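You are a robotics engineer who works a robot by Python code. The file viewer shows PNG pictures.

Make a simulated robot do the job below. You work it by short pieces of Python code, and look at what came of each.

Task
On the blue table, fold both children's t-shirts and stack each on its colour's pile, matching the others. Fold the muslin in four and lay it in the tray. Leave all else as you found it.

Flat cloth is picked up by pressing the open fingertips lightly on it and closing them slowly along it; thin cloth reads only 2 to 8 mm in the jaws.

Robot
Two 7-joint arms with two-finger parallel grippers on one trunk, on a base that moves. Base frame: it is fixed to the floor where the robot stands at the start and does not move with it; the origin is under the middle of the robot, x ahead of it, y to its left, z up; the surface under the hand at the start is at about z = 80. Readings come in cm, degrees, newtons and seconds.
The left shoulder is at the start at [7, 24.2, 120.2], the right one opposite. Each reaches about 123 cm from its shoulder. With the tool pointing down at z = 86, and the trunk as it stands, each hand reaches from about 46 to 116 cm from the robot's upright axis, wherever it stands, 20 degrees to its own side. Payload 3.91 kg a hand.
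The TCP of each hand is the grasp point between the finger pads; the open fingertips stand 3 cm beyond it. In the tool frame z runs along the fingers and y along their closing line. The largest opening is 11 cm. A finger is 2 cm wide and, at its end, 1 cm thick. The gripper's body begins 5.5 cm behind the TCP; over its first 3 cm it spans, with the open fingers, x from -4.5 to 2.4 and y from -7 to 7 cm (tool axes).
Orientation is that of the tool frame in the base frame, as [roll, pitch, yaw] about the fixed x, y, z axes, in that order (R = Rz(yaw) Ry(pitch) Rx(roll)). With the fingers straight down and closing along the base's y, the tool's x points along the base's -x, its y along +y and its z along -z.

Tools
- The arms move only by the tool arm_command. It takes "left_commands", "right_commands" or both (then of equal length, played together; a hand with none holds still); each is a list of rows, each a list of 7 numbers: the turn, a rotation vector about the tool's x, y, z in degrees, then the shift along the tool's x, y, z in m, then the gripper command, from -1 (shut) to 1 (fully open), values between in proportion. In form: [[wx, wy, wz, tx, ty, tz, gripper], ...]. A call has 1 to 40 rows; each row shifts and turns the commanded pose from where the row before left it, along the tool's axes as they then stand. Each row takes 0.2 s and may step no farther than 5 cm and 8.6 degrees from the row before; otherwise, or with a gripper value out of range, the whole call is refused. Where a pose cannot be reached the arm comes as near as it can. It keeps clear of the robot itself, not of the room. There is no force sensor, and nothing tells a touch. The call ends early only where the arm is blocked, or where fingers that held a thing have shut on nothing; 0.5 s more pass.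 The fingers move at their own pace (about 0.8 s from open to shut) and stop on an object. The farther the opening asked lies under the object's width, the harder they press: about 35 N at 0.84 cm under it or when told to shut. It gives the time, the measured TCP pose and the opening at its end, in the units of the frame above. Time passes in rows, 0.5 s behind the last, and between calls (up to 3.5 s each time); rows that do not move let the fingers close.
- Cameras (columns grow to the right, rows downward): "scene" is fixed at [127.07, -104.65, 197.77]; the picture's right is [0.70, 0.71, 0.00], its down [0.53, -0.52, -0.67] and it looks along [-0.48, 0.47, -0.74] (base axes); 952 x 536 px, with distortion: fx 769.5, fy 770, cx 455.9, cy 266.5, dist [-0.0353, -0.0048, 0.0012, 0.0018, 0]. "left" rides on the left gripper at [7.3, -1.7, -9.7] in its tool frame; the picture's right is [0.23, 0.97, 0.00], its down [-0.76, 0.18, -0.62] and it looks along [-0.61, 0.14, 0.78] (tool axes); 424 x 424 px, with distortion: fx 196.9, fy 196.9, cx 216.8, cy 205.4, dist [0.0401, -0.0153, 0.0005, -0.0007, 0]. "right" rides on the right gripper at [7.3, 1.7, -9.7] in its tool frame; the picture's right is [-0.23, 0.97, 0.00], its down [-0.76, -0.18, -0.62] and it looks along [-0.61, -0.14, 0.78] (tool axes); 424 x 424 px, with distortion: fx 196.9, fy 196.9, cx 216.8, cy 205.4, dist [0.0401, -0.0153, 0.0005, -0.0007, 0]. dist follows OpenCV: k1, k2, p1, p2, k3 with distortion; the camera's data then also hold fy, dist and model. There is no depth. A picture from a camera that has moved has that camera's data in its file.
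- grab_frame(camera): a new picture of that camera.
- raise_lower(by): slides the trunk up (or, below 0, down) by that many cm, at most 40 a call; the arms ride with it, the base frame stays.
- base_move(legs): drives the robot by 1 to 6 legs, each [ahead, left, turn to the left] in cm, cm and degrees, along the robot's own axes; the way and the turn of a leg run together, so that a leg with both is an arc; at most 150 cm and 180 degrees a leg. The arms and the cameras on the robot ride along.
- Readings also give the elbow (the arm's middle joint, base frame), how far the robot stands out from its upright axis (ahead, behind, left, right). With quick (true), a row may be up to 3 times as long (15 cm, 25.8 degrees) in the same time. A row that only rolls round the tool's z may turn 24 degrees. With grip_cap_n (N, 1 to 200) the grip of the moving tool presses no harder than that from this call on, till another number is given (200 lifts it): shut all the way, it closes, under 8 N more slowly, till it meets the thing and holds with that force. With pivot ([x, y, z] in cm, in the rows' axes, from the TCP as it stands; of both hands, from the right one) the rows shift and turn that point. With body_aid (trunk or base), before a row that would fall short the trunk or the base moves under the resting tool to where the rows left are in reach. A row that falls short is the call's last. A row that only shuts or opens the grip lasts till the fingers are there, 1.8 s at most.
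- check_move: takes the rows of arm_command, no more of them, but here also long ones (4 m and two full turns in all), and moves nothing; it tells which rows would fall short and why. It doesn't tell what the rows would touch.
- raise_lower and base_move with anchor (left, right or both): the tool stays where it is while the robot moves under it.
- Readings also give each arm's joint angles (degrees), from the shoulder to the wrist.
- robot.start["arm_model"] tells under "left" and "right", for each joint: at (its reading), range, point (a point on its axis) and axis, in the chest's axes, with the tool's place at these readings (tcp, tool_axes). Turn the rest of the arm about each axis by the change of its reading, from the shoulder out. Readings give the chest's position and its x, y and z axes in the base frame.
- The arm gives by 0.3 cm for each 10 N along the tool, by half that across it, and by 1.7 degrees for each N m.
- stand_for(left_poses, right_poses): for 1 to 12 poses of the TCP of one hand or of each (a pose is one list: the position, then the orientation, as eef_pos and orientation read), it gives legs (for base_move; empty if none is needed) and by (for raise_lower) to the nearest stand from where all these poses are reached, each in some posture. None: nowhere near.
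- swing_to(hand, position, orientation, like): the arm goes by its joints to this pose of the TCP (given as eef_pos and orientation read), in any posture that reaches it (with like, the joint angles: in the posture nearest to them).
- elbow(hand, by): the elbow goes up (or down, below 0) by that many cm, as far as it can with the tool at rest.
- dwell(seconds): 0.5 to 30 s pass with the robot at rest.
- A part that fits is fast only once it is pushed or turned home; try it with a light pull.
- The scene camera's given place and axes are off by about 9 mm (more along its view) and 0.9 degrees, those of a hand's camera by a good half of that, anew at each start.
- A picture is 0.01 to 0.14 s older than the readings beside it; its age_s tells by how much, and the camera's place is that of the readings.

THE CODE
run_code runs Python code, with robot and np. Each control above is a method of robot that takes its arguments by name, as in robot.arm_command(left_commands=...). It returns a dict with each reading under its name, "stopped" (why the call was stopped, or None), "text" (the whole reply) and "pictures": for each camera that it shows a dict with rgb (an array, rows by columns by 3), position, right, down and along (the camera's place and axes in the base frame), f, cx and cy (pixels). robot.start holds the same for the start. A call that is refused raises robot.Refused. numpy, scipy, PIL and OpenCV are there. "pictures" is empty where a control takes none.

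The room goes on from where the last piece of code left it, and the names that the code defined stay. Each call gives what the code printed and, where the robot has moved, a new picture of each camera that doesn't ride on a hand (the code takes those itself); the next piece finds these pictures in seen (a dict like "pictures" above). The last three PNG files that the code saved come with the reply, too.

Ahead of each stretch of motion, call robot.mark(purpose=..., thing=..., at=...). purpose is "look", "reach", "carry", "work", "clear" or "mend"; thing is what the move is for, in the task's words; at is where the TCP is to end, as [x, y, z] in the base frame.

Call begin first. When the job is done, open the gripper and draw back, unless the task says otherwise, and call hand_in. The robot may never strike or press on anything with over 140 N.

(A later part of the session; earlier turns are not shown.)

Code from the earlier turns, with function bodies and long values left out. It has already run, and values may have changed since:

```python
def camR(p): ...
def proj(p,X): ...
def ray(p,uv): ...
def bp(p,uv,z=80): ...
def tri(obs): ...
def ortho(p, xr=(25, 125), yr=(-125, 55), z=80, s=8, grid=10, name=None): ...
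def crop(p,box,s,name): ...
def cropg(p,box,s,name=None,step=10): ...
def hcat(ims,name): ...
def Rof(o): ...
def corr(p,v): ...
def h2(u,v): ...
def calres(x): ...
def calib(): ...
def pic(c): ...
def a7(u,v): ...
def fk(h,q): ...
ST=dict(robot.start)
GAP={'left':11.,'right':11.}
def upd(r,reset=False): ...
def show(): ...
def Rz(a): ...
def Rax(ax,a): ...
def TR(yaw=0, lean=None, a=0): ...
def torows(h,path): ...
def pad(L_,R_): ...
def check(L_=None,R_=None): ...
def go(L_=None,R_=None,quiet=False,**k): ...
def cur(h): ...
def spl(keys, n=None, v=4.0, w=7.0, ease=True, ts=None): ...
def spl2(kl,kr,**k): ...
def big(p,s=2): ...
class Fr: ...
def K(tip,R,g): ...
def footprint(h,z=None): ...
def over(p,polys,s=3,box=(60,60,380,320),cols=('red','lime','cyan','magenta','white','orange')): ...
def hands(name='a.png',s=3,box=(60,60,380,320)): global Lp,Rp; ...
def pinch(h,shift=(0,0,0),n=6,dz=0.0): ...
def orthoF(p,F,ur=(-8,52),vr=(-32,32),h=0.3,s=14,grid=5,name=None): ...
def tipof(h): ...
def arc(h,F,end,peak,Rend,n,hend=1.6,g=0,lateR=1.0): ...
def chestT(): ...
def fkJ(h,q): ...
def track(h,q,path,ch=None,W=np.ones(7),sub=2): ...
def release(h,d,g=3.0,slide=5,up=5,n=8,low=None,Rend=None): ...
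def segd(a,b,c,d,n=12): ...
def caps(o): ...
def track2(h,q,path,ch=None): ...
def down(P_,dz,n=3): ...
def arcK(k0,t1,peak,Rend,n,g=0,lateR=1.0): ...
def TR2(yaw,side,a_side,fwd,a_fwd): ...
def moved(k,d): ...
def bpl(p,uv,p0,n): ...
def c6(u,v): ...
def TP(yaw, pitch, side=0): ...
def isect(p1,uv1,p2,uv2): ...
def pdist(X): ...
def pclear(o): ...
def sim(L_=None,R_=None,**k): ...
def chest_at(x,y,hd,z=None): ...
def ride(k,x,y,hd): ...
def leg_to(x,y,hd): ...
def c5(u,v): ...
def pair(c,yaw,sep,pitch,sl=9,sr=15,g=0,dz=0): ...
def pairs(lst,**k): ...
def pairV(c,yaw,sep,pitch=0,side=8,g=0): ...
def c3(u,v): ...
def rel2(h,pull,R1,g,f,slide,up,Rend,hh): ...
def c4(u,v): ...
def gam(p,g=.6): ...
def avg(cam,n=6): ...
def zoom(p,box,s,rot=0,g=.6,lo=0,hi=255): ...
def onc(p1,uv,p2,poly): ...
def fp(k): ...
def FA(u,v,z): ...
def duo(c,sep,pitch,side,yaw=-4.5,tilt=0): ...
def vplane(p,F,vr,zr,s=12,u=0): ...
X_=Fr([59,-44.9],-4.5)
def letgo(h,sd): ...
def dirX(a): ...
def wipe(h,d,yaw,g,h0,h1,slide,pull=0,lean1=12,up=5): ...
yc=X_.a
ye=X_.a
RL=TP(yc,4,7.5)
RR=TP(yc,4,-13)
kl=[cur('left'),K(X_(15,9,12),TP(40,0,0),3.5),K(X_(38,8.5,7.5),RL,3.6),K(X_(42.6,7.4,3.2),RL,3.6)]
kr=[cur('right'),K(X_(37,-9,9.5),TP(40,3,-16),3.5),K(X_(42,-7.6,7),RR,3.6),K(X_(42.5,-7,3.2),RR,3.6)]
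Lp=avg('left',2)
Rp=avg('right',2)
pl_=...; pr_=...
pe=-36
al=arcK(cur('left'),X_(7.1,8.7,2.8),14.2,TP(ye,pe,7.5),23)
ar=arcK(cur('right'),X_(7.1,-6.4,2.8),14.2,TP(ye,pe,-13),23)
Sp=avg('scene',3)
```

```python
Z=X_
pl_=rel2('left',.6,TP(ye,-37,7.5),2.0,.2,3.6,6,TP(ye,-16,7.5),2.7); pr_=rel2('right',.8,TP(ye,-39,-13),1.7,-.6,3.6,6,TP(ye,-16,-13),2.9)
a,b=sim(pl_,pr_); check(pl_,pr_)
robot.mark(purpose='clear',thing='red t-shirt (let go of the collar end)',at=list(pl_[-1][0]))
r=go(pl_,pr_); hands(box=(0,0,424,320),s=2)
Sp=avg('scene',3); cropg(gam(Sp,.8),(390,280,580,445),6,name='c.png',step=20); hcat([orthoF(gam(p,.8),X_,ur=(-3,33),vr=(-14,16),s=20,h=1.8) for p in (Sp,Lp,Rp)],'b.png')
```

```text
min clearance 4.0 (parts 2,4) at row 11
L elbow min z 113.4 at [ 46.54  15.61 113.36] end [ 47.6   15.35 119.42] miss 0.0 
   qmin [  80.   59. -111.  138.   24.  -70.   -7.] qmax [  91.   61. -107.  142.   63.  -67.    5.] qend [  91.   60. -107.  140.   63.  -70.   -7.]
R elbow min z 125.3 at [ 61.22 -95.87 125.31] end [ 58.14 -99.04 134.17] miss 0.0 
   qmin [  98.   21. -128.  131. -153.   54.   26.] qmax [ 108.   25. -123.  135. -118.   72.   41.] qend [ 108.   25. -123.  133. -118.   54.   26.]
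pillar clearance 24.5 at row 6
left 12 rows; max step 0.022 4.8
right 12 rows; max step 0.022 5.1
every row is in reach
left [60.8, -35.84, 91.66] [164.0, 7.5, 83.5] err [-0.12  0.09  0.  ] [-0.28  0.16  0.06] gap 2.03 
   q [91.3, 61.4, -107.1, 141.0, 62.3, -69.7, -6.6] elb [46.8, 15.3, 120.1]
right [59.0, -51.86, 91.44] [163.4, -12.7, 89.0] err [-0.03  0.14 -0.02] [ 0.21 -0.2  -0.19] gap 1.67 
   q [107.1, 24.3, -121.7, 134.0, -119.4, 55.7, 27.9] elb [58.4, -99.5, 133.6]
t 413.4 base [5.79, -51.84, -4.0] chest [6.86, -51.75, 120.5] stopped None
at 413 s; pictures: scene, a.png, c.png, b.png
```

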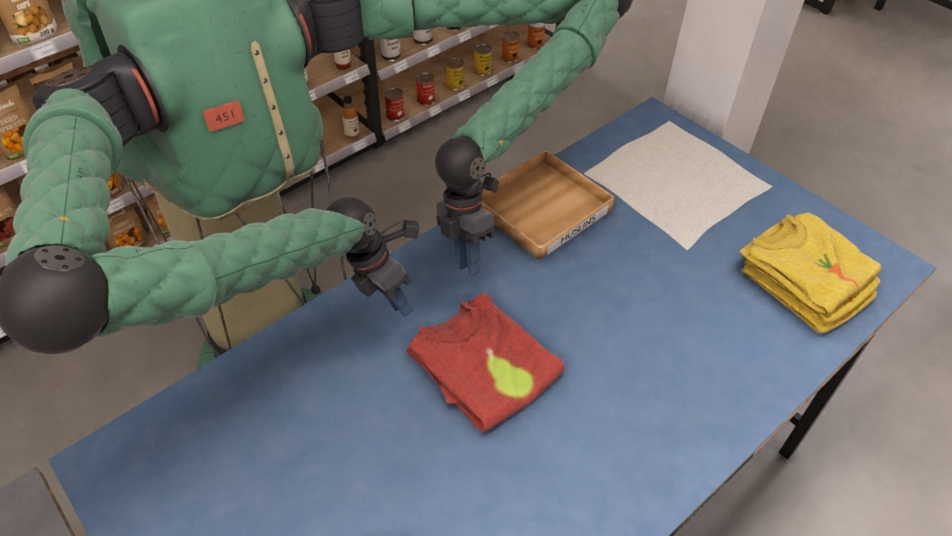

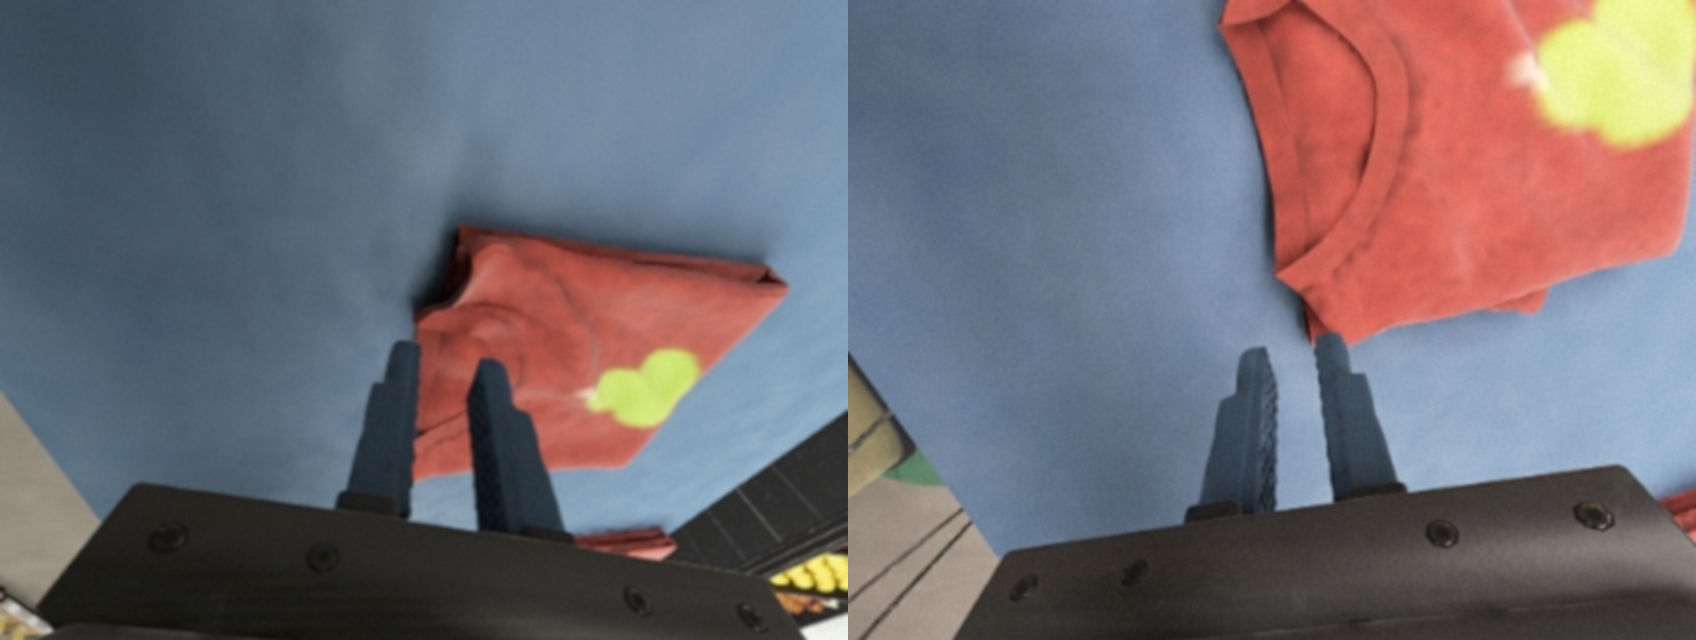

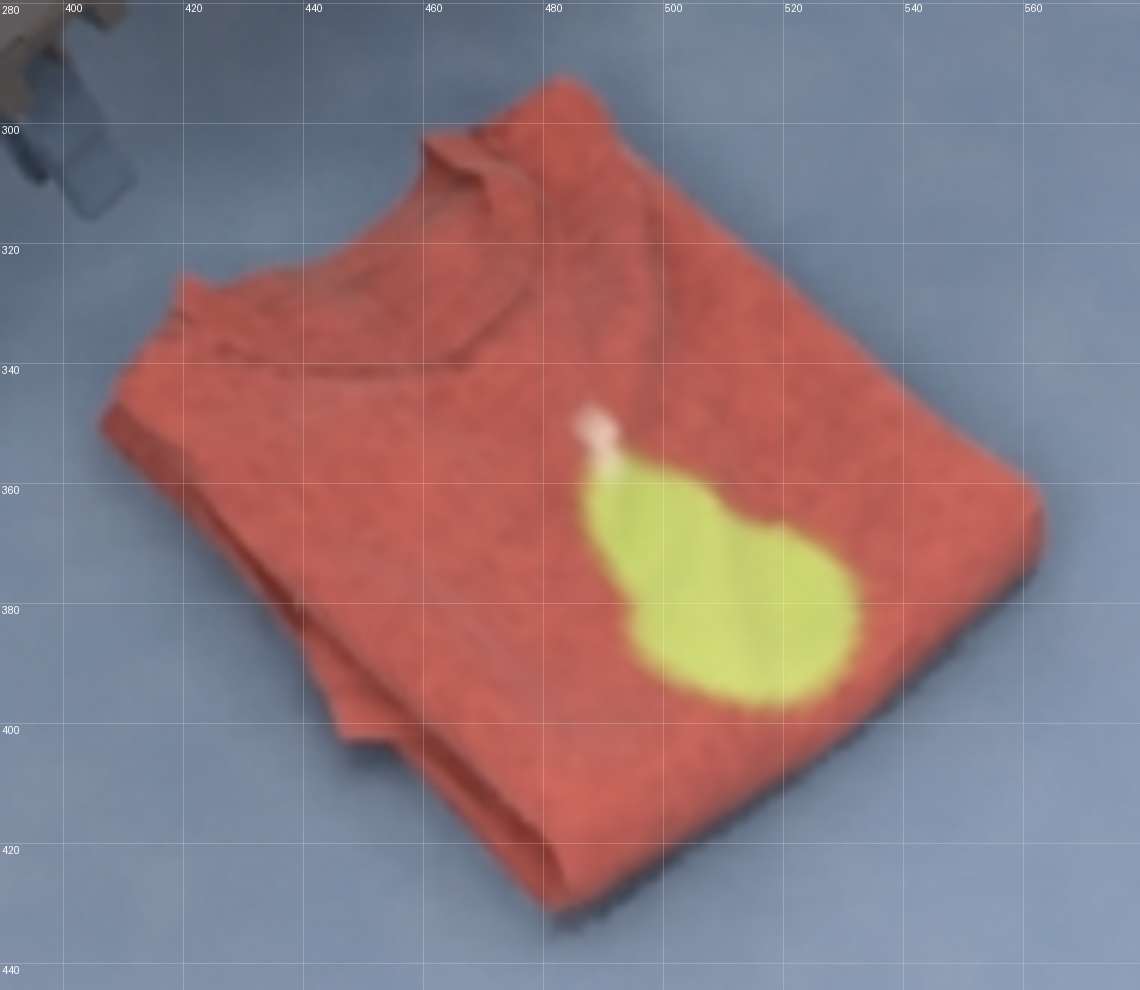

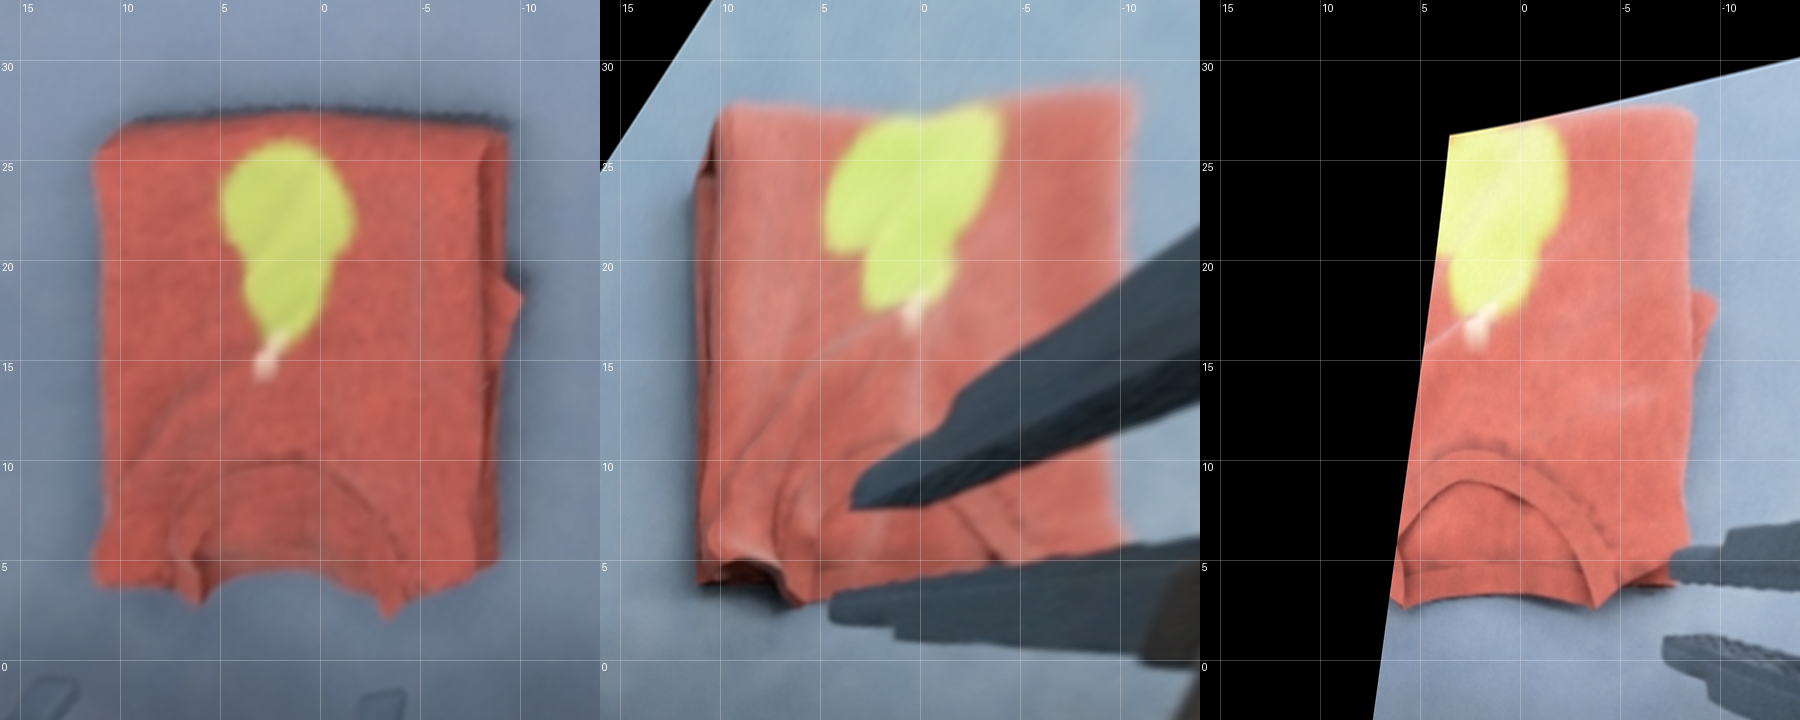

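```python
W=Fr(X_(27.0,1.25)[:2],X_.a); yw=W.a
RL=TP(yw,4,7.5); RR=TP(yw,4,-13)
kl=[cur('left'),K(W(-12,7.3,8.5),TP(yw,-5,7.5),4),K(W(-3,7.2,6.5),RL,4),K(W(-2,7.2,4.4),RL,4)]
kr=[cur('right'),K(W(-12,-7.3,8.5),TP(yw,-5,-13),4),K(W(-3,-7.2,6.5),RR,4),K(W(-2,-7.2,4.4),RR,4)]
pl_,pr_=spl2(kl,kr,v=3.5); a,b=sim(pl_,pr_)
robot.mark(purpose='reach',thing='red t-shirt (both corners of the fold)',at=list(pl_[-1][0]))
r=go(pl_,pr_); Lp=pic('left');Rp=pic('right')
hcat([over(gam(Lp,.8),footprint('left',80.4)+footprint('left',82)),over(Rp,footprint('right',80.4)+footprint('right',82))],'a.png')
hcat([orthoF(gam(p,.8),W,ur=(-12,6),vr=(-13,13),h=1.2,s=30,grid=2) for p in (Lp,Rp)],'b.png')
```

```text
min clearance 3.3 (parts 2,4) at row 9
L elbow min z 118.8 at [ 58.57   3.99 118.81] end [ 58.57   3.99 118.81] miss 0.0 
   qmin [  89.   44. -107.   98.   64.  -72.  -37.] qmax [  93.   60. -104.  138.   95.  -68.   -8.] qend [  89.   44. -104.   98.   95.  -72.  -37.]
R elbow min z 126.7 at [ 60.8  -96.61 126.75] end [ 60.8  -96.61 126.75] miss 0.0 
   qmin [  99.   22. -123.   93. -117.   48.  -27.] qmax [ 108.   25. -118.  132.  -72.   55.   24.] qend [  99.   22. -118.   93.  -72.   54.  -27.]
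pillar clearance 25.0 at row 0
left [84.7, -37.92, 87.29] [-176.2, 7.8, 85.8] err [-0.12  0.14 -0.08] [-0.33 -0.21 -0.19] gap 3.84 
   q [89.7, 45.3, -103.9, 100.9, 94.4, -71.7, -36.4] elb [57.6, 4.6, 119.2]
right [83.58, -53.37, 87.26] [-175.7, -13.0, 84.6] err [-0.03  0.11 -0.06] [0.05 0.19 0.07] gap 3.88 
   q [98.9, 22.3, -117.0, 94.7, -73.5, 55.2, -25.0] elb [60.6, -97.7, 126.6]
t 415.7 base [5.79, -51.84, -4.0] chest [7.16, -51.82, 120.21] stopped None
at 416 s; pictures: scene, a.png, b.png
```

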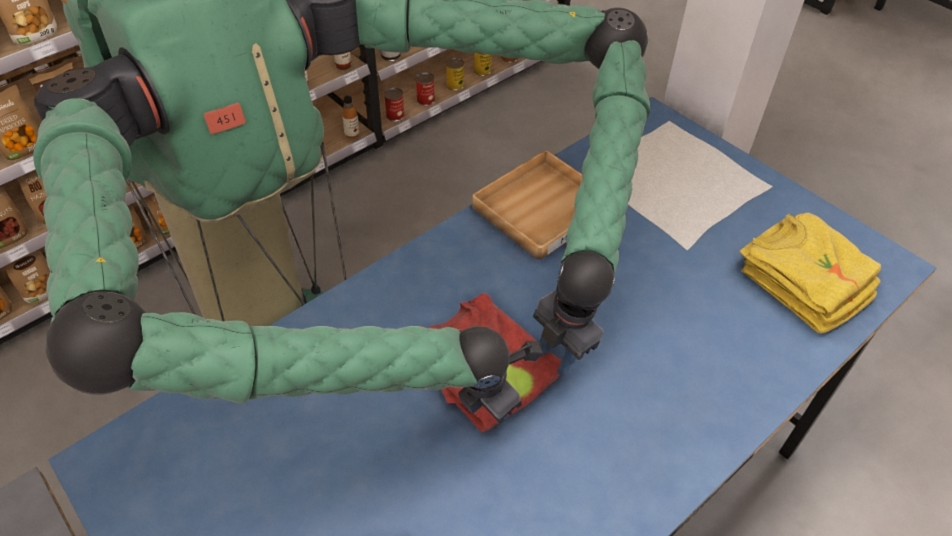

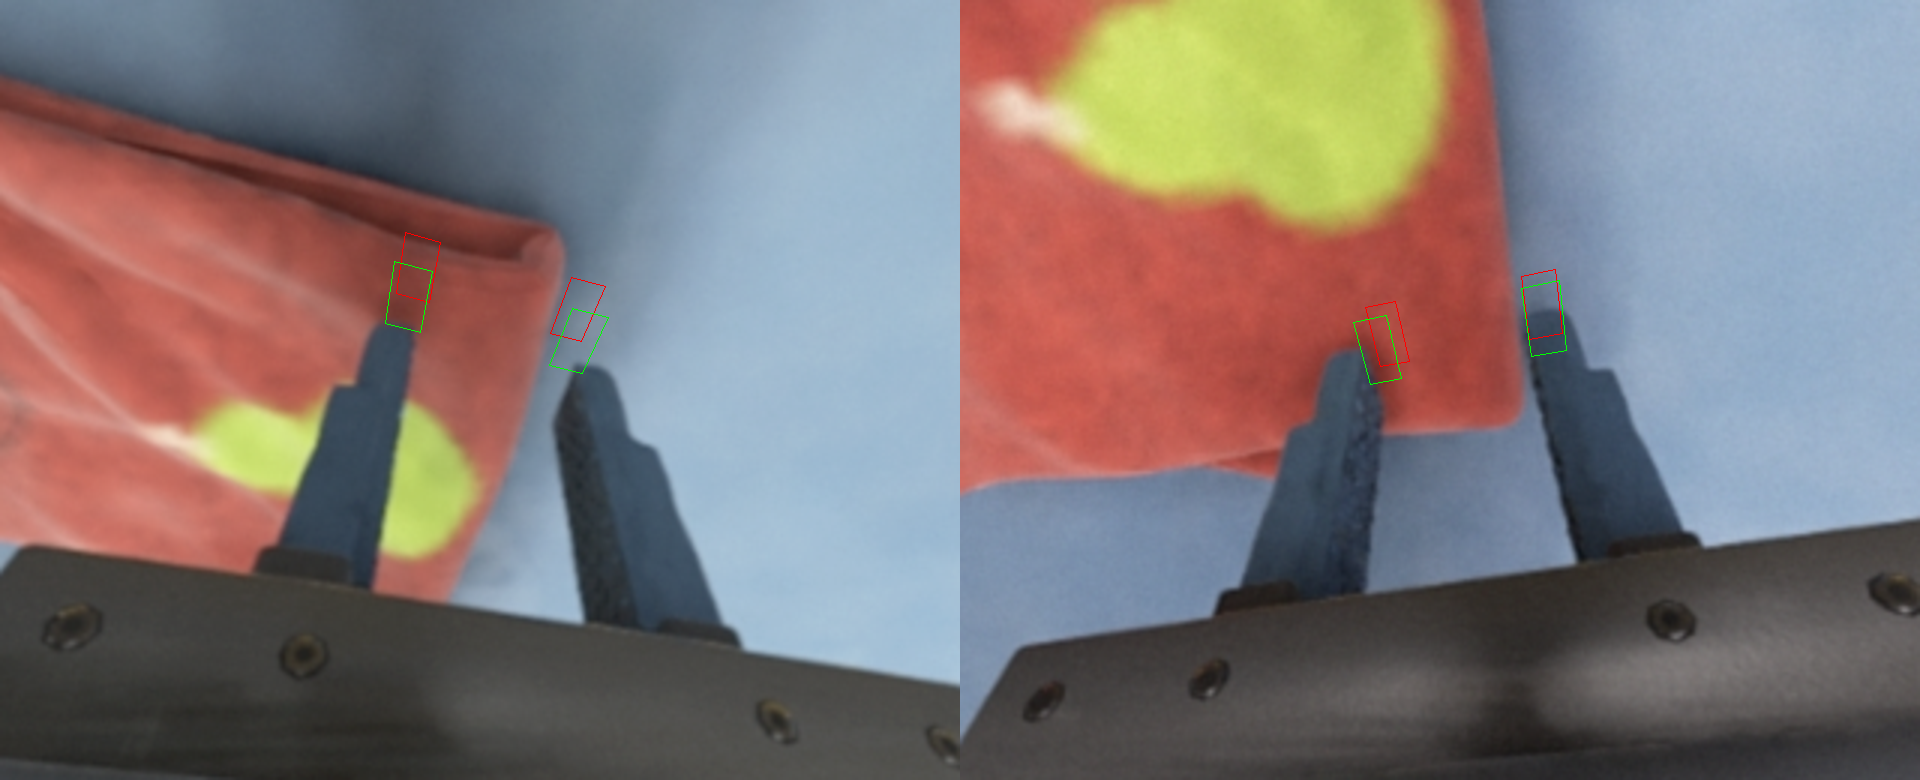

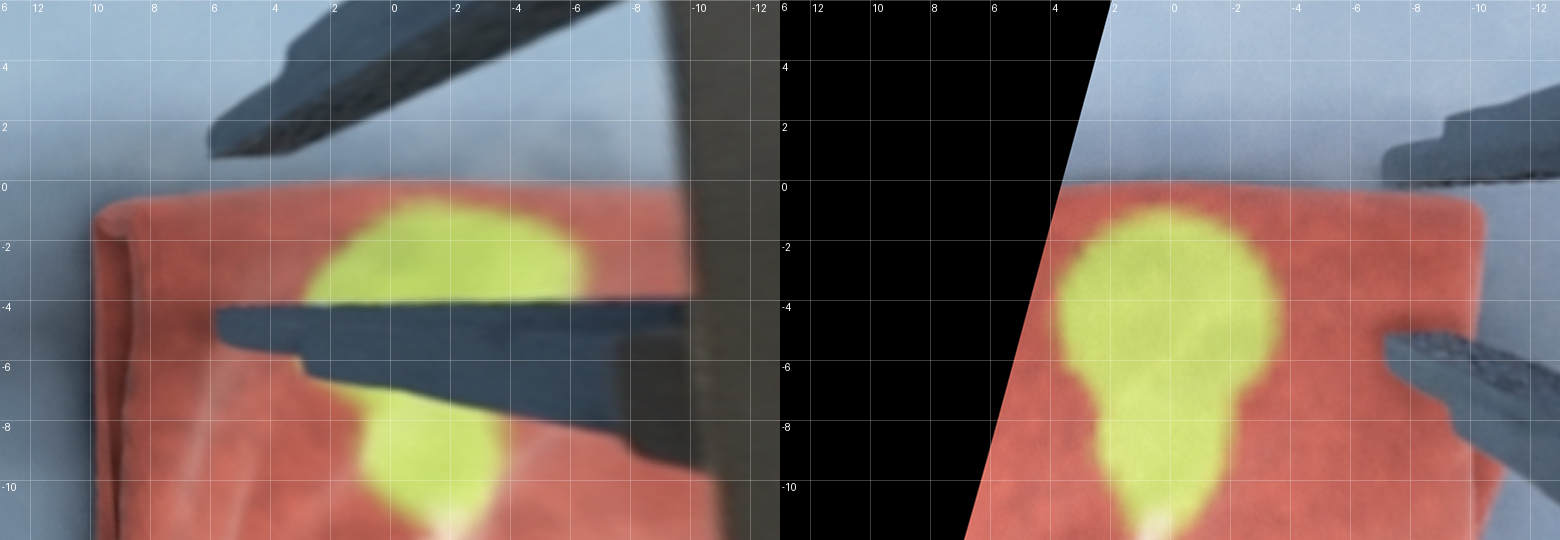

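```python
pl_,pr_=spl2([cur('left'),K(W(-2.25,7.2,.4),RL,4)],[cur('right'),K(W(-2.2,-7.4,.42),RR,4)],v=1.1)
r=go(pl_,pr_)
r=go(pinch('left',-1.75*W.u,n=6),pinch('right',-1.75*W.u,n=6)); hands()
SEP=14.6; PR=Fr([85.3,-89.2],-2.8)
if min(ST['left_finger_gap'],ST['right_finger_gap'])>.55:
    c0=(tipof('left')+tipof('right'))/2
    seq=[pair(c0+[1,-.3,4],yw,SEP,7,7.5,13),pair(c0+[1,-2,11.5],-3.8,SEP,12,7.5,13),pair([82.5,-52,97.8],-3,SEP,14,7.5,13)]
    pl_,pr_=pairs(seq,v=2.8); a,b=sim(pl_,pr_)
    robot.mark(purpose='carry',thing='red t-shirt to the red pile',at=list(PR(21,7.3,8)))
    r=go(pl_,pr_); hands('b.png',box=(0,0,424,320),s=2)
    Sp=pic('scene'); crop(gam(Sp,.8),(380,250,640,480),4,'c.png')
```

```text
left [84.57, -37.94, 83.6] [-175.6, 7.6, 86.0] err [-0.    0.1   0.23] [-0.09  0.37 -0.07] gap 4.1 
   q [87.8, 44.4, -105.2, 99.4, 93.4, -69.8, -36.8] elb [58.1, 4.0, 117.5]
right [83.46, -53.61, 83.67] [-175.5, -13.1, 84.5] err [0.07 0.06 0.33] [0.17 0.37 0.01] gap 3.88 
   q [96.5, 21.9, -117.8, 93.5, -74.9, 53.7, -25.4] elb [60.9, -97.4, 124.2]
t 417.5 base [5.79, -51.84, -4.0] chest [7.0, -51.83, 119.99] stopped None
left [82.82, -37.84, 83.77] [-176.4, 7.7, 85.9] err [-0.01  0.07  0.4 ] [-0.25 -0.41 -0.07] gap 0.74 
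   q [87.6, 45.7, -105.3, 102.3, 91.6, -69.1, -34.8] elb [57.3, 4.9, 117.7]
right [81.76, -53.43, 83.76] [-176.1, -13.3, 84.5] err [0.11 0.1  0.42] [ 0.31 -0.23 -0.12] gap 0.87 
   q [97.1, 22.3, -118.7, 96.2, -76.6, 52.1, -22.9] elb [60.71, -97.8, 125.0]
t 419.6 base [5.8, -51.84, -4.0] chest [6.98, -51.84, 120.35] stopped None
min clearance 3.4 (parts 2,4) at row 3
L elbow min z 117.2 at [ 58.27   4.37 117.21] end [ 61.28  -0.29 124.1 ] miss 0.0 
   qmin [  87.   38. -105.   96.   93.  -85.  -37.] qmax [  96.   44. -100.  100.  110.  -70.  -32.] qend [  96.   38. -100.   96.  110.  -85.  -32.]
R elbow min z 124.4 at [ 60.95 -97.15 124.44] end [  57.18 -102.76  130.92] miss 0.0 
   qmin [  96.   22. -118.   92.  -75.   53.  -35.] qmax [ 104.   29. -111.   94.  -59.   71.  -25.] qend [ 104.   29. -111.   93.  -59.   71.  -35.]
pillar clearance 34.8 at row 0
left [83.51, -44.31, 100.68] [-166.2, 7.4, 88.8] err [-0.11  0.05 -0.01] [-0.13 -0.31  0.02] gap 0.68 
   q [96.5, 39.7, -99.4, 98.6, 109.3, -84.3, -31.3] elb [60.4, 0.3, 124.8]
right [82.76, -59.96, 100.63] [-165.6, -12.7, 83.7] err [-0.03  0.04 -0.01] [ 0.1   0.04 -0.09] gap 0.84 
   q [104.6, 29.5, -111.3, 95.3, -59.2, 70.9, -33.1] elb [56.8, -103.6, 131.5]
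t 423.4 base [5.79, -51.84, -4.0] chest [7.17, -51.94, 120.41] stopped None
at 424 s; pictures: scene, a.png, b.png, c.png
```

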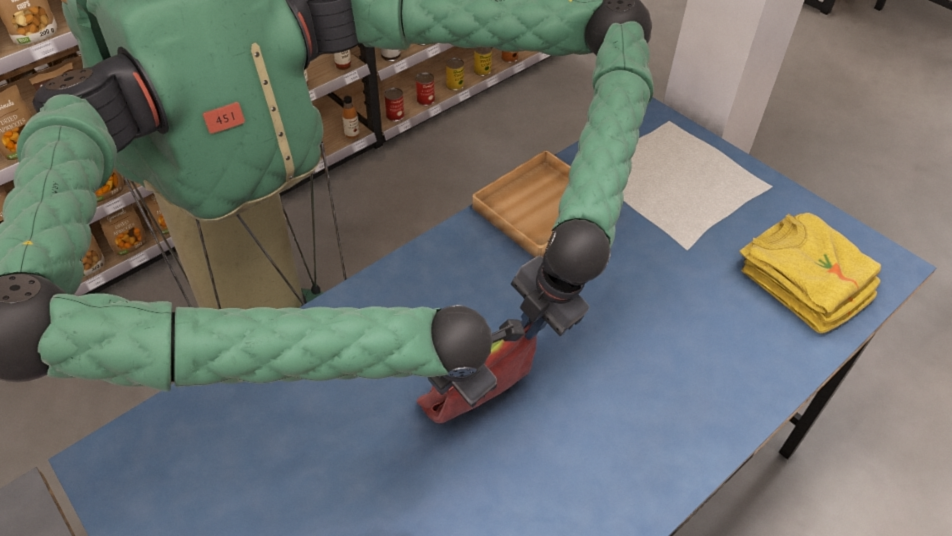

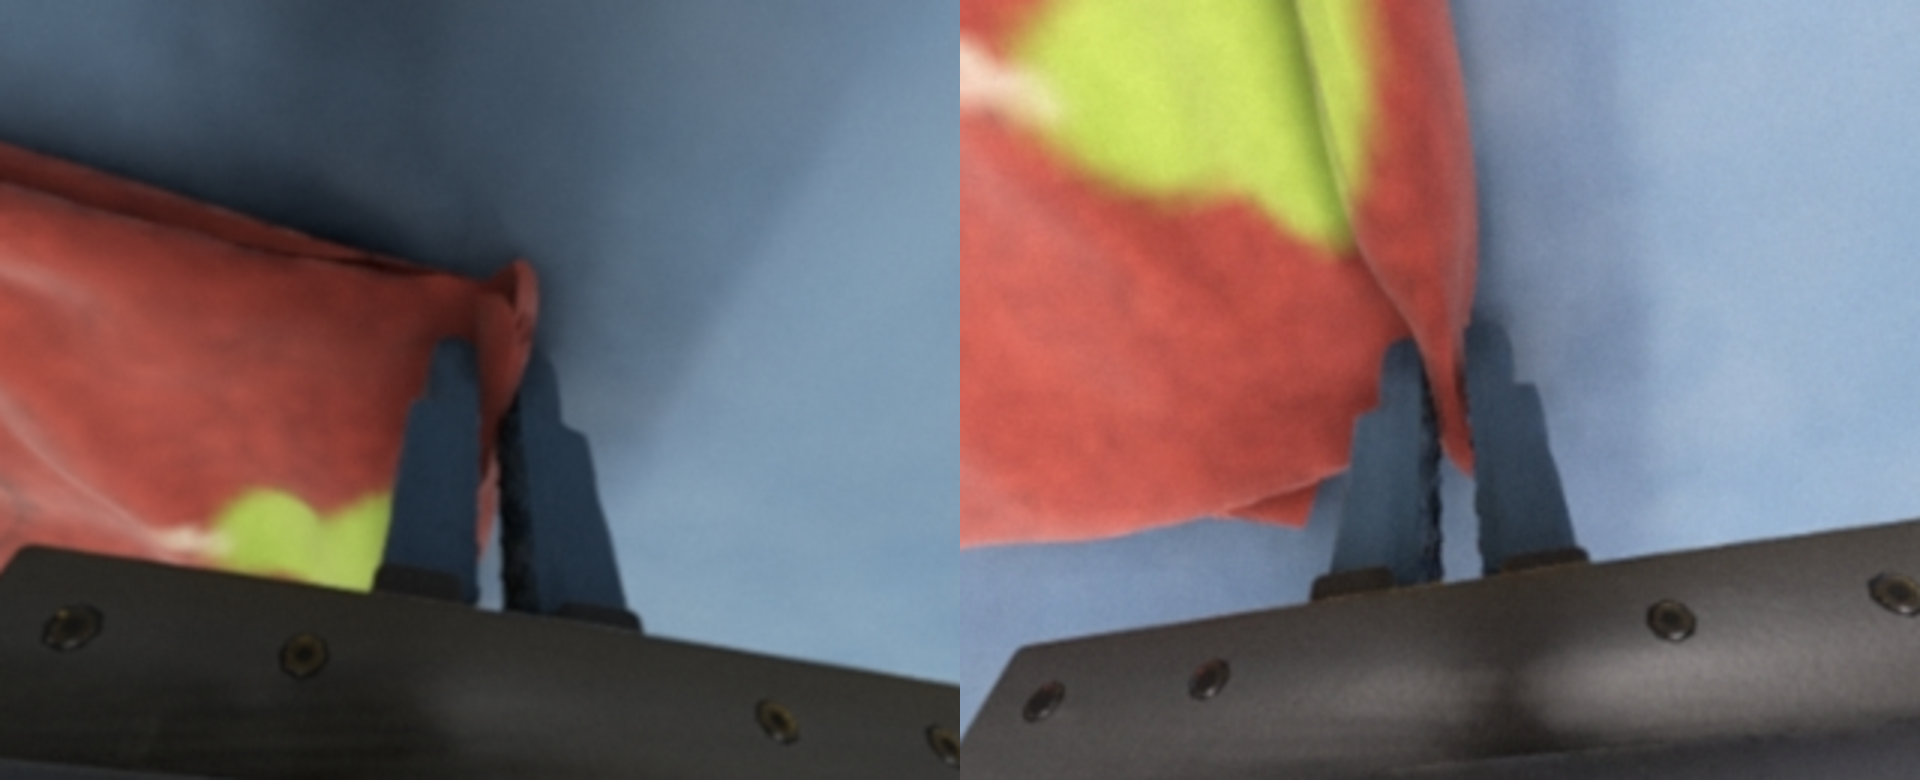

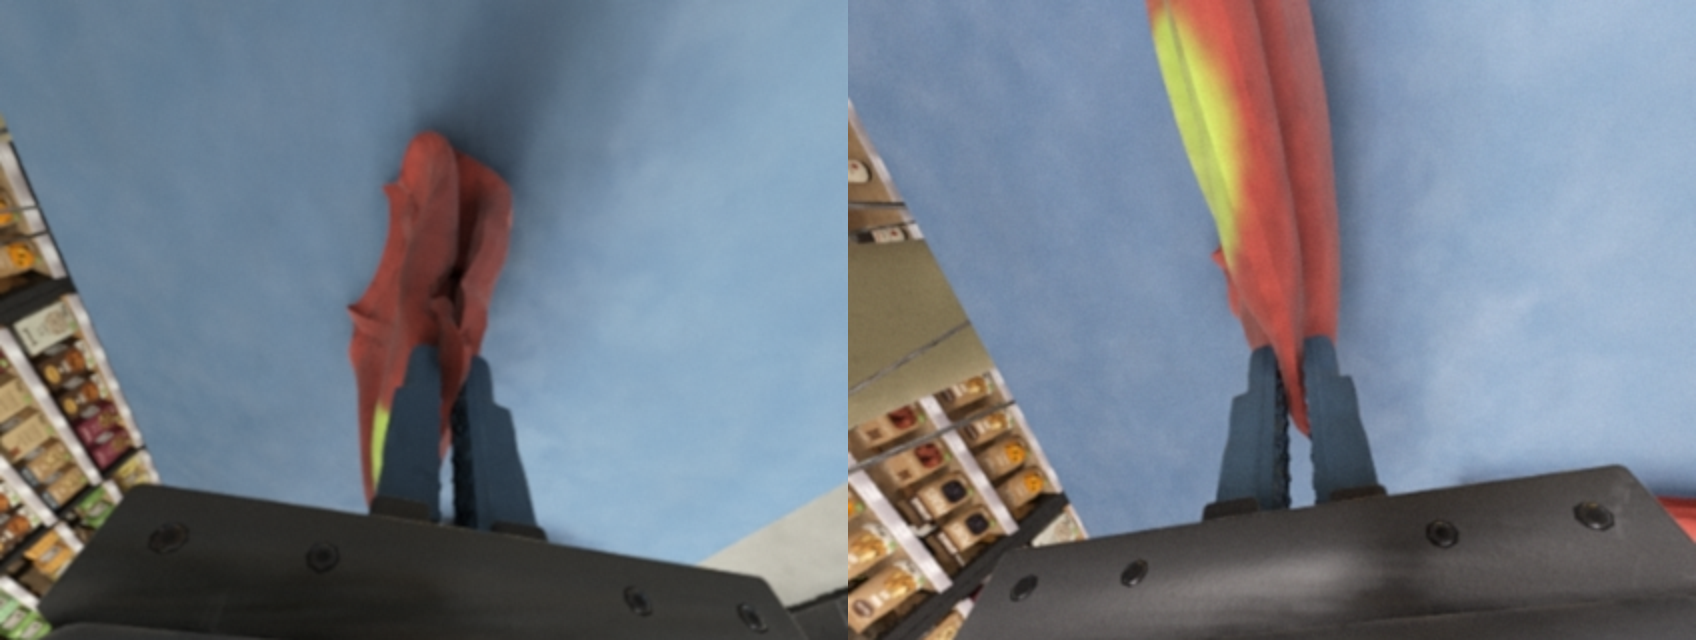

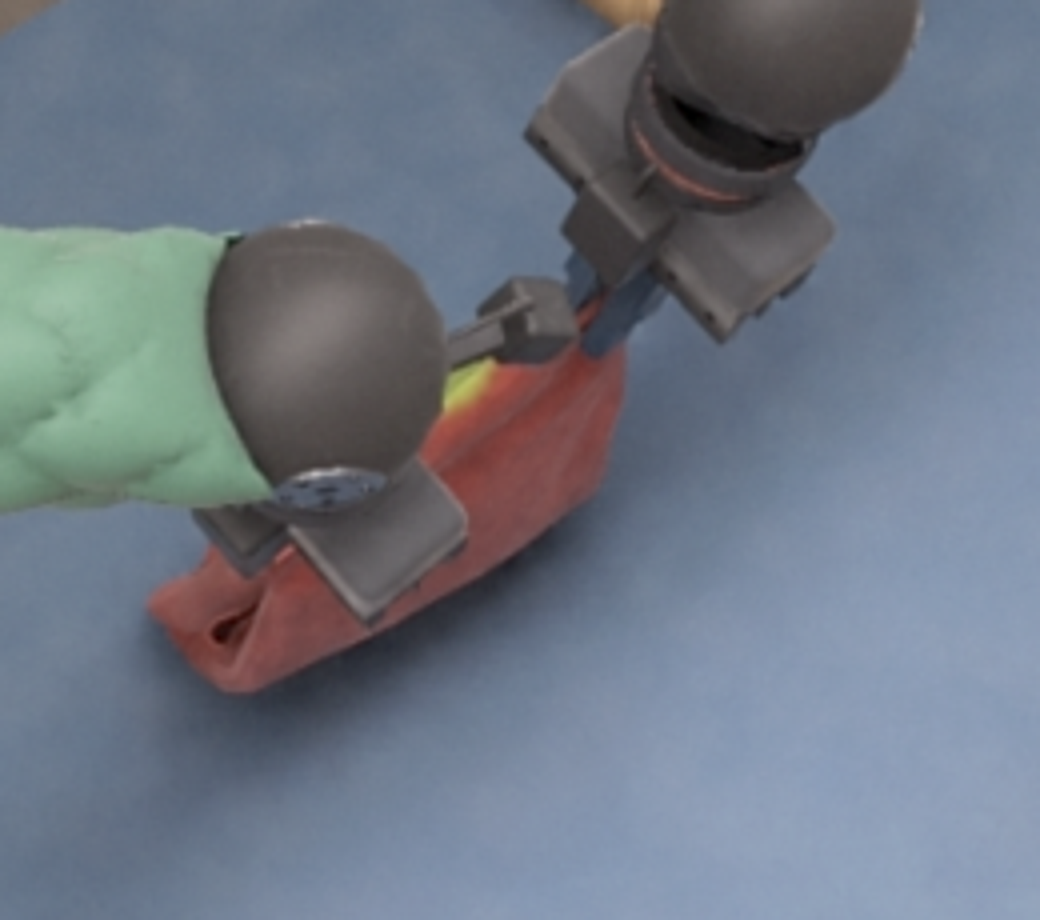

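```python
r=robot.base_move(legs=[leg_to(9.4,-65,-4.0)]); upd(r,True); show(); GAP['left']=GAP['right']=0
c0=(tipof('left')+tipof('right'))/2; print(PR.inv(c0),c0,np.linalg.norm(tipof('left')-tipof('right')),cur('left')[2],cur('right')[2])
seq=[pair(PR(-.9,15,18.2),-2.8,SEP,14,7.5,13),pair(PR(-.7,5,18.1),-2.8,SEP,14,7.5,13),pair(PR(1.2,.6,17.6),-2.8,SEP,13,7.5,13),pair(PR(5.5,0,16),-2.8,SEP,11,7.5,13)]
pl_,pr_=pairs(seq,v=2.8); a,b=sim(pl_,pr_); check(pl_,pr_)
s2=[pair(PR(15,0,10),-2.8,SEP,2,7.5,13),pair(PR(23.3,0,4),-2.8,SEP,-3,7.5,13)]
_=sim(spl([pl_[-1]]+[s[0] for s in s2],n=8),spl([pr_[-1]]+[s[1] for s in s2],n=8),ql=a[-1][0],qr=b[-1][0])
```

```text
left [86.84, -57.25, 100.82] [-166.0, 7.3, 88.7] err [0. 0. 0.] [0. 0. 0.] gap 0.68 
   q [96.5, 39.8, -99.4, 98.7, 109.4, -84.6, -31.2] elb [64.0, -13.0, 124.9]
right [86.03, -72.91, 100.84] [-165.8, -12.5, 83.6] err [0. 0. 0.] [0. 0. 0.] gap 0.84 
   q [104.7, 29.4, -111.3, 95.5, -59.3, 70.8, -33.0] elb [60.2, -116.79, 131.6]
t 425.3 base [9.29, -64.51, -4.2] chest [10.54, -64.79, 120.42] stopped None
[-0.75 24.29] [ 85.74 -64.9   97.97] 14.617860185308292 0 0
min clearance 3.5 (parts 2,4) at row 5
L elbow min z 122.9 at [ 72.19 -35.54 122.92] end [ 72.19 -35.54 122.92] miss 0.0 
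   qmin [  94.   14. -100.   76.  108.  -85.  -32.] qmax [ 96.  38. -98.  97. 111. -82. -23.] qend [ 94.  14. -99.  76. 108. -82. -27.]
R elbow min z 128.6 at [  52.53 -126.97  128.64] end [  52.53 -126.97  128.64] miss 0.0 
   qmin [ 103.   30. -114.   87.  -62.   71.  -55.] qmax [ 105.   47. -111.   96.  -59.   78.  -35.] qend [ 103.   44. -114.   87.  -62.   77.  -55.]
pillar clearance 52.0 at row 0
left 13 rows; max step 0.028 1.1
right 13 rows; max step 0.028 1.1
every row is in reach
min clearance 3.5 (parts 2,4) at row 7
L elbow min z 115.3 at [ 71.92 -46.7  115.35] end [ 71.92 -46.7  115.35] miss 0.0 
   qmin [  86.    2. -102.   45.   99.  -81.  -47.] qmax [ 93.  13. -99.  75. 108. -71. -28.] qend [  86.    2. -102.   45.   99.  -71.  -47.]
R elbow min z 119.9 at [  61.16 -116.89  119.93] end [  61.16 -116.89  119.93] miss 0.0 
   qmin [  91.   30. -114.   58.  -66.   64.  -70.] qmax [ 102.   43. -111.   86.  -62.   76.  -55.] qend [  91.   30. -111.   58.  -66.   64.  -70.]
pillar clearance 74.5 at row 0
at 426 s; pictures: scene
```

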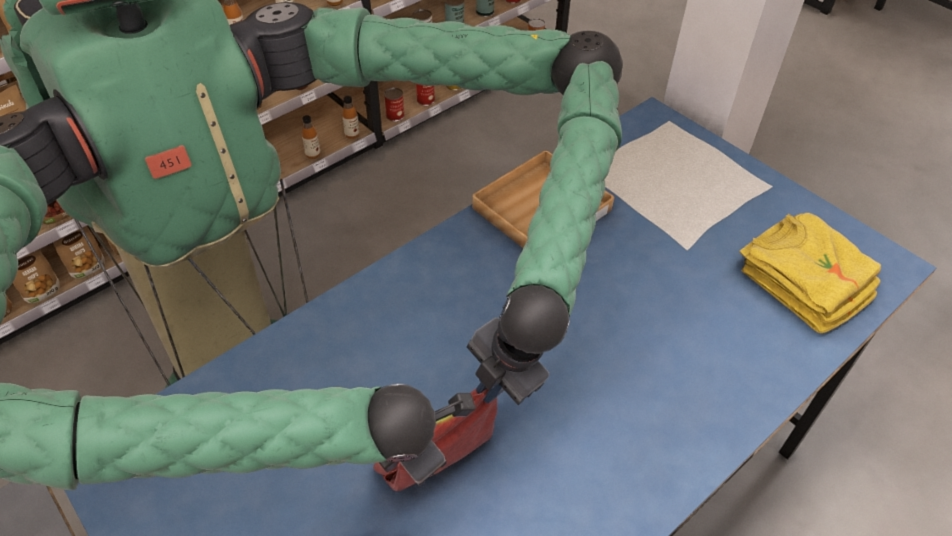

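```python
r=go(pl_,pr_); Lp=avg('left',2);Rp=avg('right',2); hcat([big(gam(Lp,.8)),big(gam(Rp,.8))],'a.png')
hcat([orthoF(gam(p,.8),PR,ur=(-14,30),vr=(-16,16),s=18,h=2.4,grid=4) for p in (Lp,Rp)],'b.png')
```

```text
left [91.95, -82.1, 98.68] [-168.7, 7.2, 88.6] err [ 0.21 -0.29 -0.24] [ 0.17  0.2  -0.07] gap 0.68 
   q [94.2, 14.8, -98.8, 78.5, 108.5, -81.1, -26.7] elb [71.8, -35.1, 123.8]
right [91.14, -97.74, 98.53] [-168.7, -13.1, 84.5] err [ 0.18 -0.28 -0.34] [ 0.34 -0.01 -0.17] gap 0.84 
   q [103.8, 44.4, -113.6, 88.7, -62.4, 76.5, -53.1] elb [51.9, -128.1, 128.8]
t 430.0 base [9.28, -64.51, -4.1] chest [10.68, -65.53, 120.39] stopped None
at 430 s; pictures: scene, a.png, b.png
```

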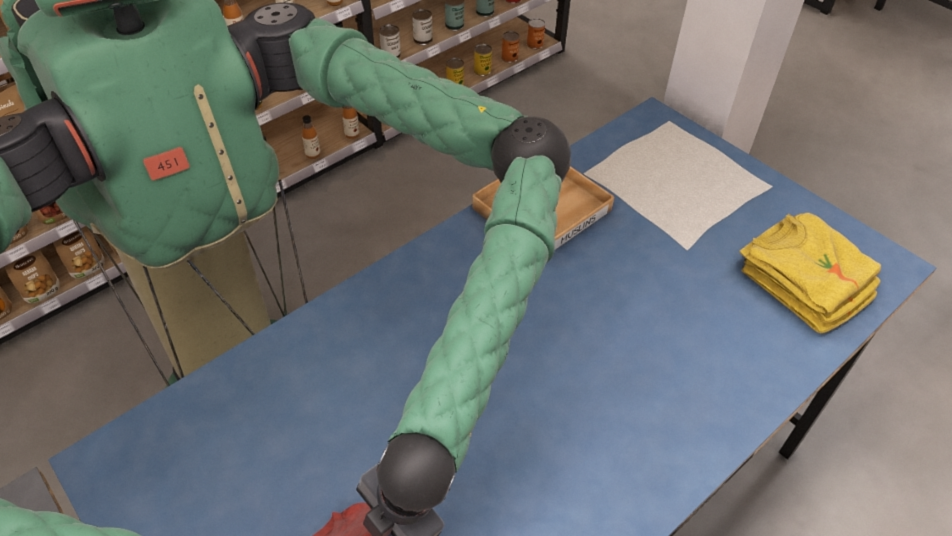

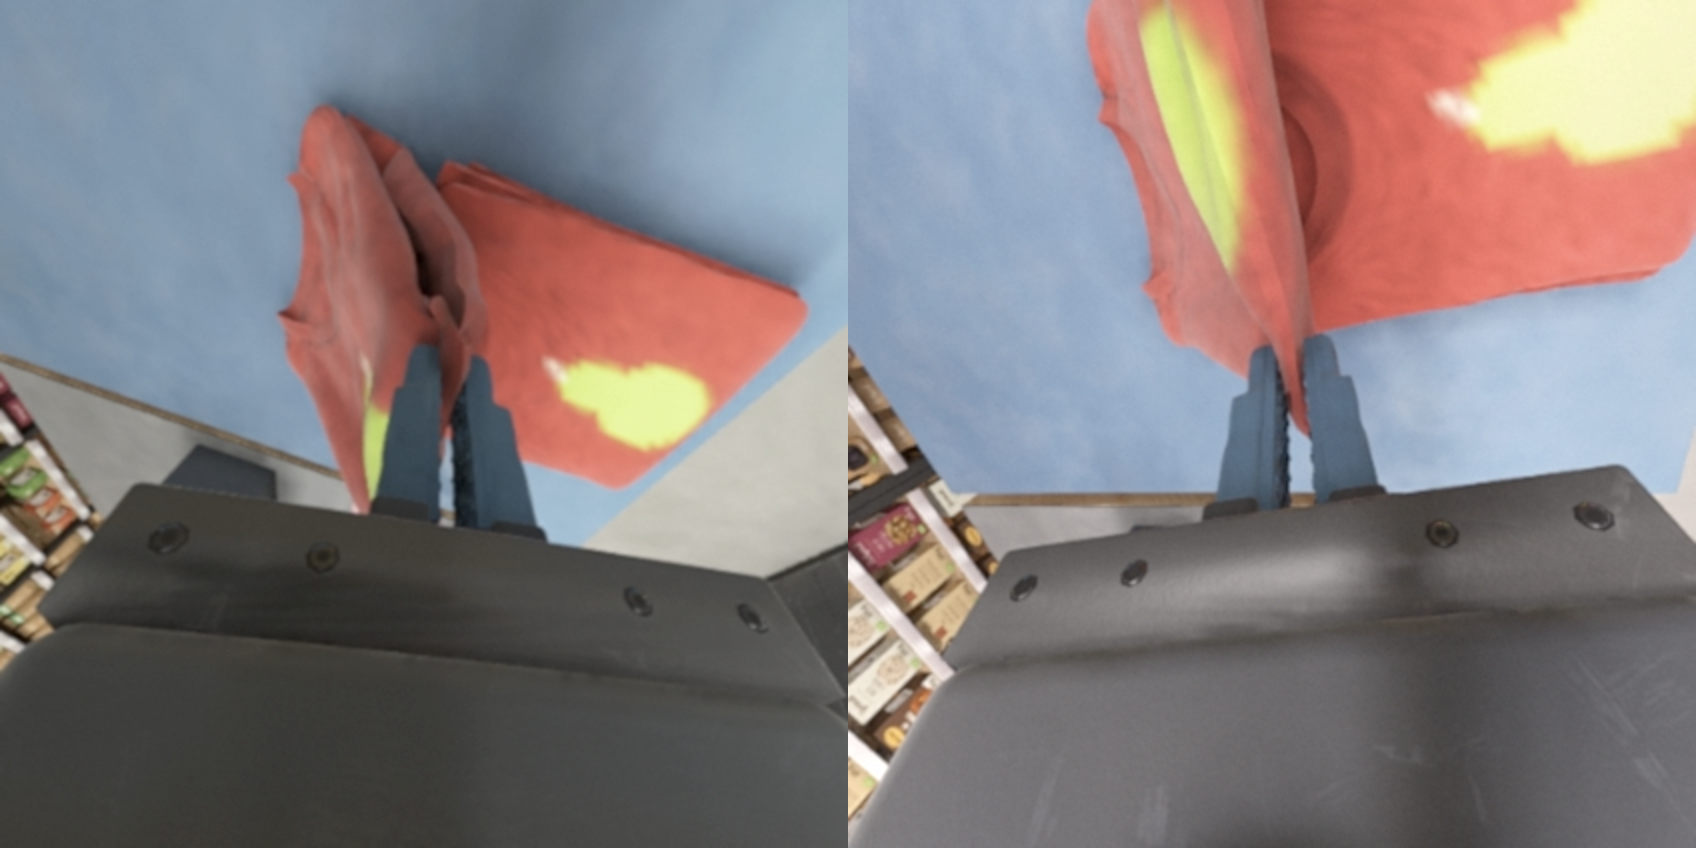

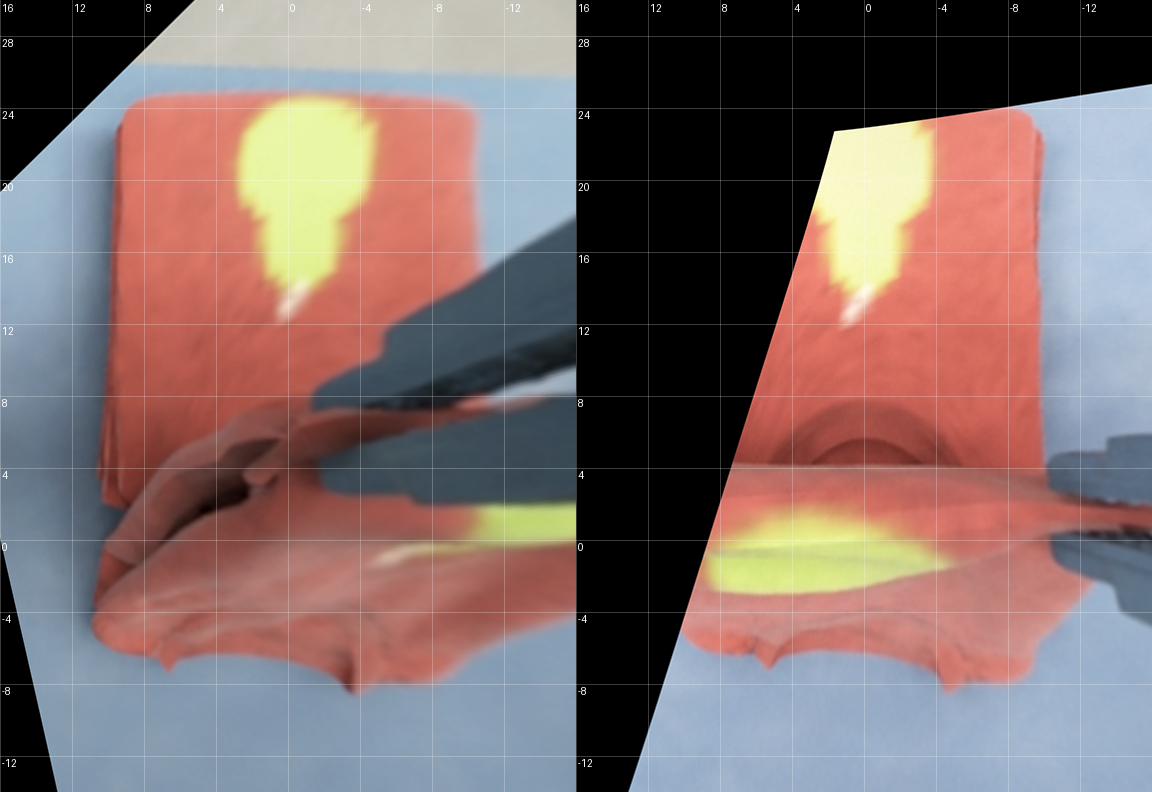

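```python
import inspect
show()
hands('h.png',2)
```

```text
left [91.95, -82.1, 98.68] [-168.7, 7.2, 88.6] err [ 0.21 -0.29 -0.24] [ 0.17  0.2  -0.07] gap 0.68 
   q [94.2, 14.8, -98.8, 78.5, 108.5, -81.1, -26.7] elb [71.8, -35.1, 123.8]
right [91.14, -97.74, 98.53] [-168.7, -13.1, 84.5] err [ 0.18 -0.28 -0.34] [ 0.34 -0.01 -0.17] gap 0.84 
   q [103.8, 44.4, -113.6, 88.7, -62.4, 76.5, -53.1] elb [51.9, -128.1, 128.8]
t 430.0 base [9.28, -64.51, -4.1] chest [10.68, -65.53, 120.39] stopped None
at 430 s; pictures: h.png
```

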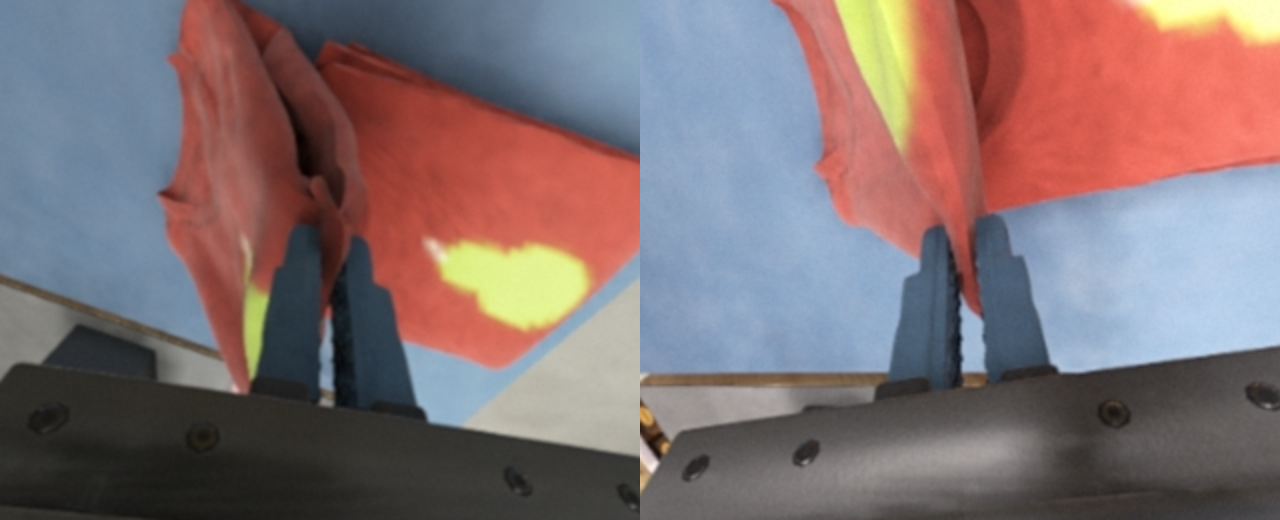

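```python
L_,R_=pairs([pair(PR(13.5,-0.1,12),-2.8,SEP,6,7.5,13), pair(PR(18.8,-0.1,8),-2.8,SEP,0,7.5,13), pair(PR(20.2,-0.1,5.8),-2.8,SEP,-3,7.5,13)],v=2.2)
print(len(L_)); sim(L_,R_); print(check(L_,R_))
```

```text
11
min clearance 3.5 (parts 2,4) at row 8
L elbow min z 117.5 at [ 72.51 -43.16 117.48] end [ 72.51 -43.16 117.48] miss 0.0 
   qmin [  88.    6. -103.   55.   98.  -81.  -41.] qmax [ 94.  14. -99.  76. 108. -70. -28.] qend [  88.    6. -103.   55.   98.  -70.  -41.]
R elbow min z 121.8 at [  59.42 -120.54  121.81] end [  59.42 -120.54  121.81] miss 0.0 
   qmin [  94.   34. -114.   67.  -68.   64.  -65.] qmax [ 103.   43. -112.   87.  -62.   77.  -54.] qend [  94.   34. -113.   67.  -68.   64.  -65.]
pillar clearance 74.4 at row 0
left 11 rows; max step 0.02 2.0
right 11 rows; max step 0.02 2.0
every row is in reach
None
at 430 s; pictures: scene
```

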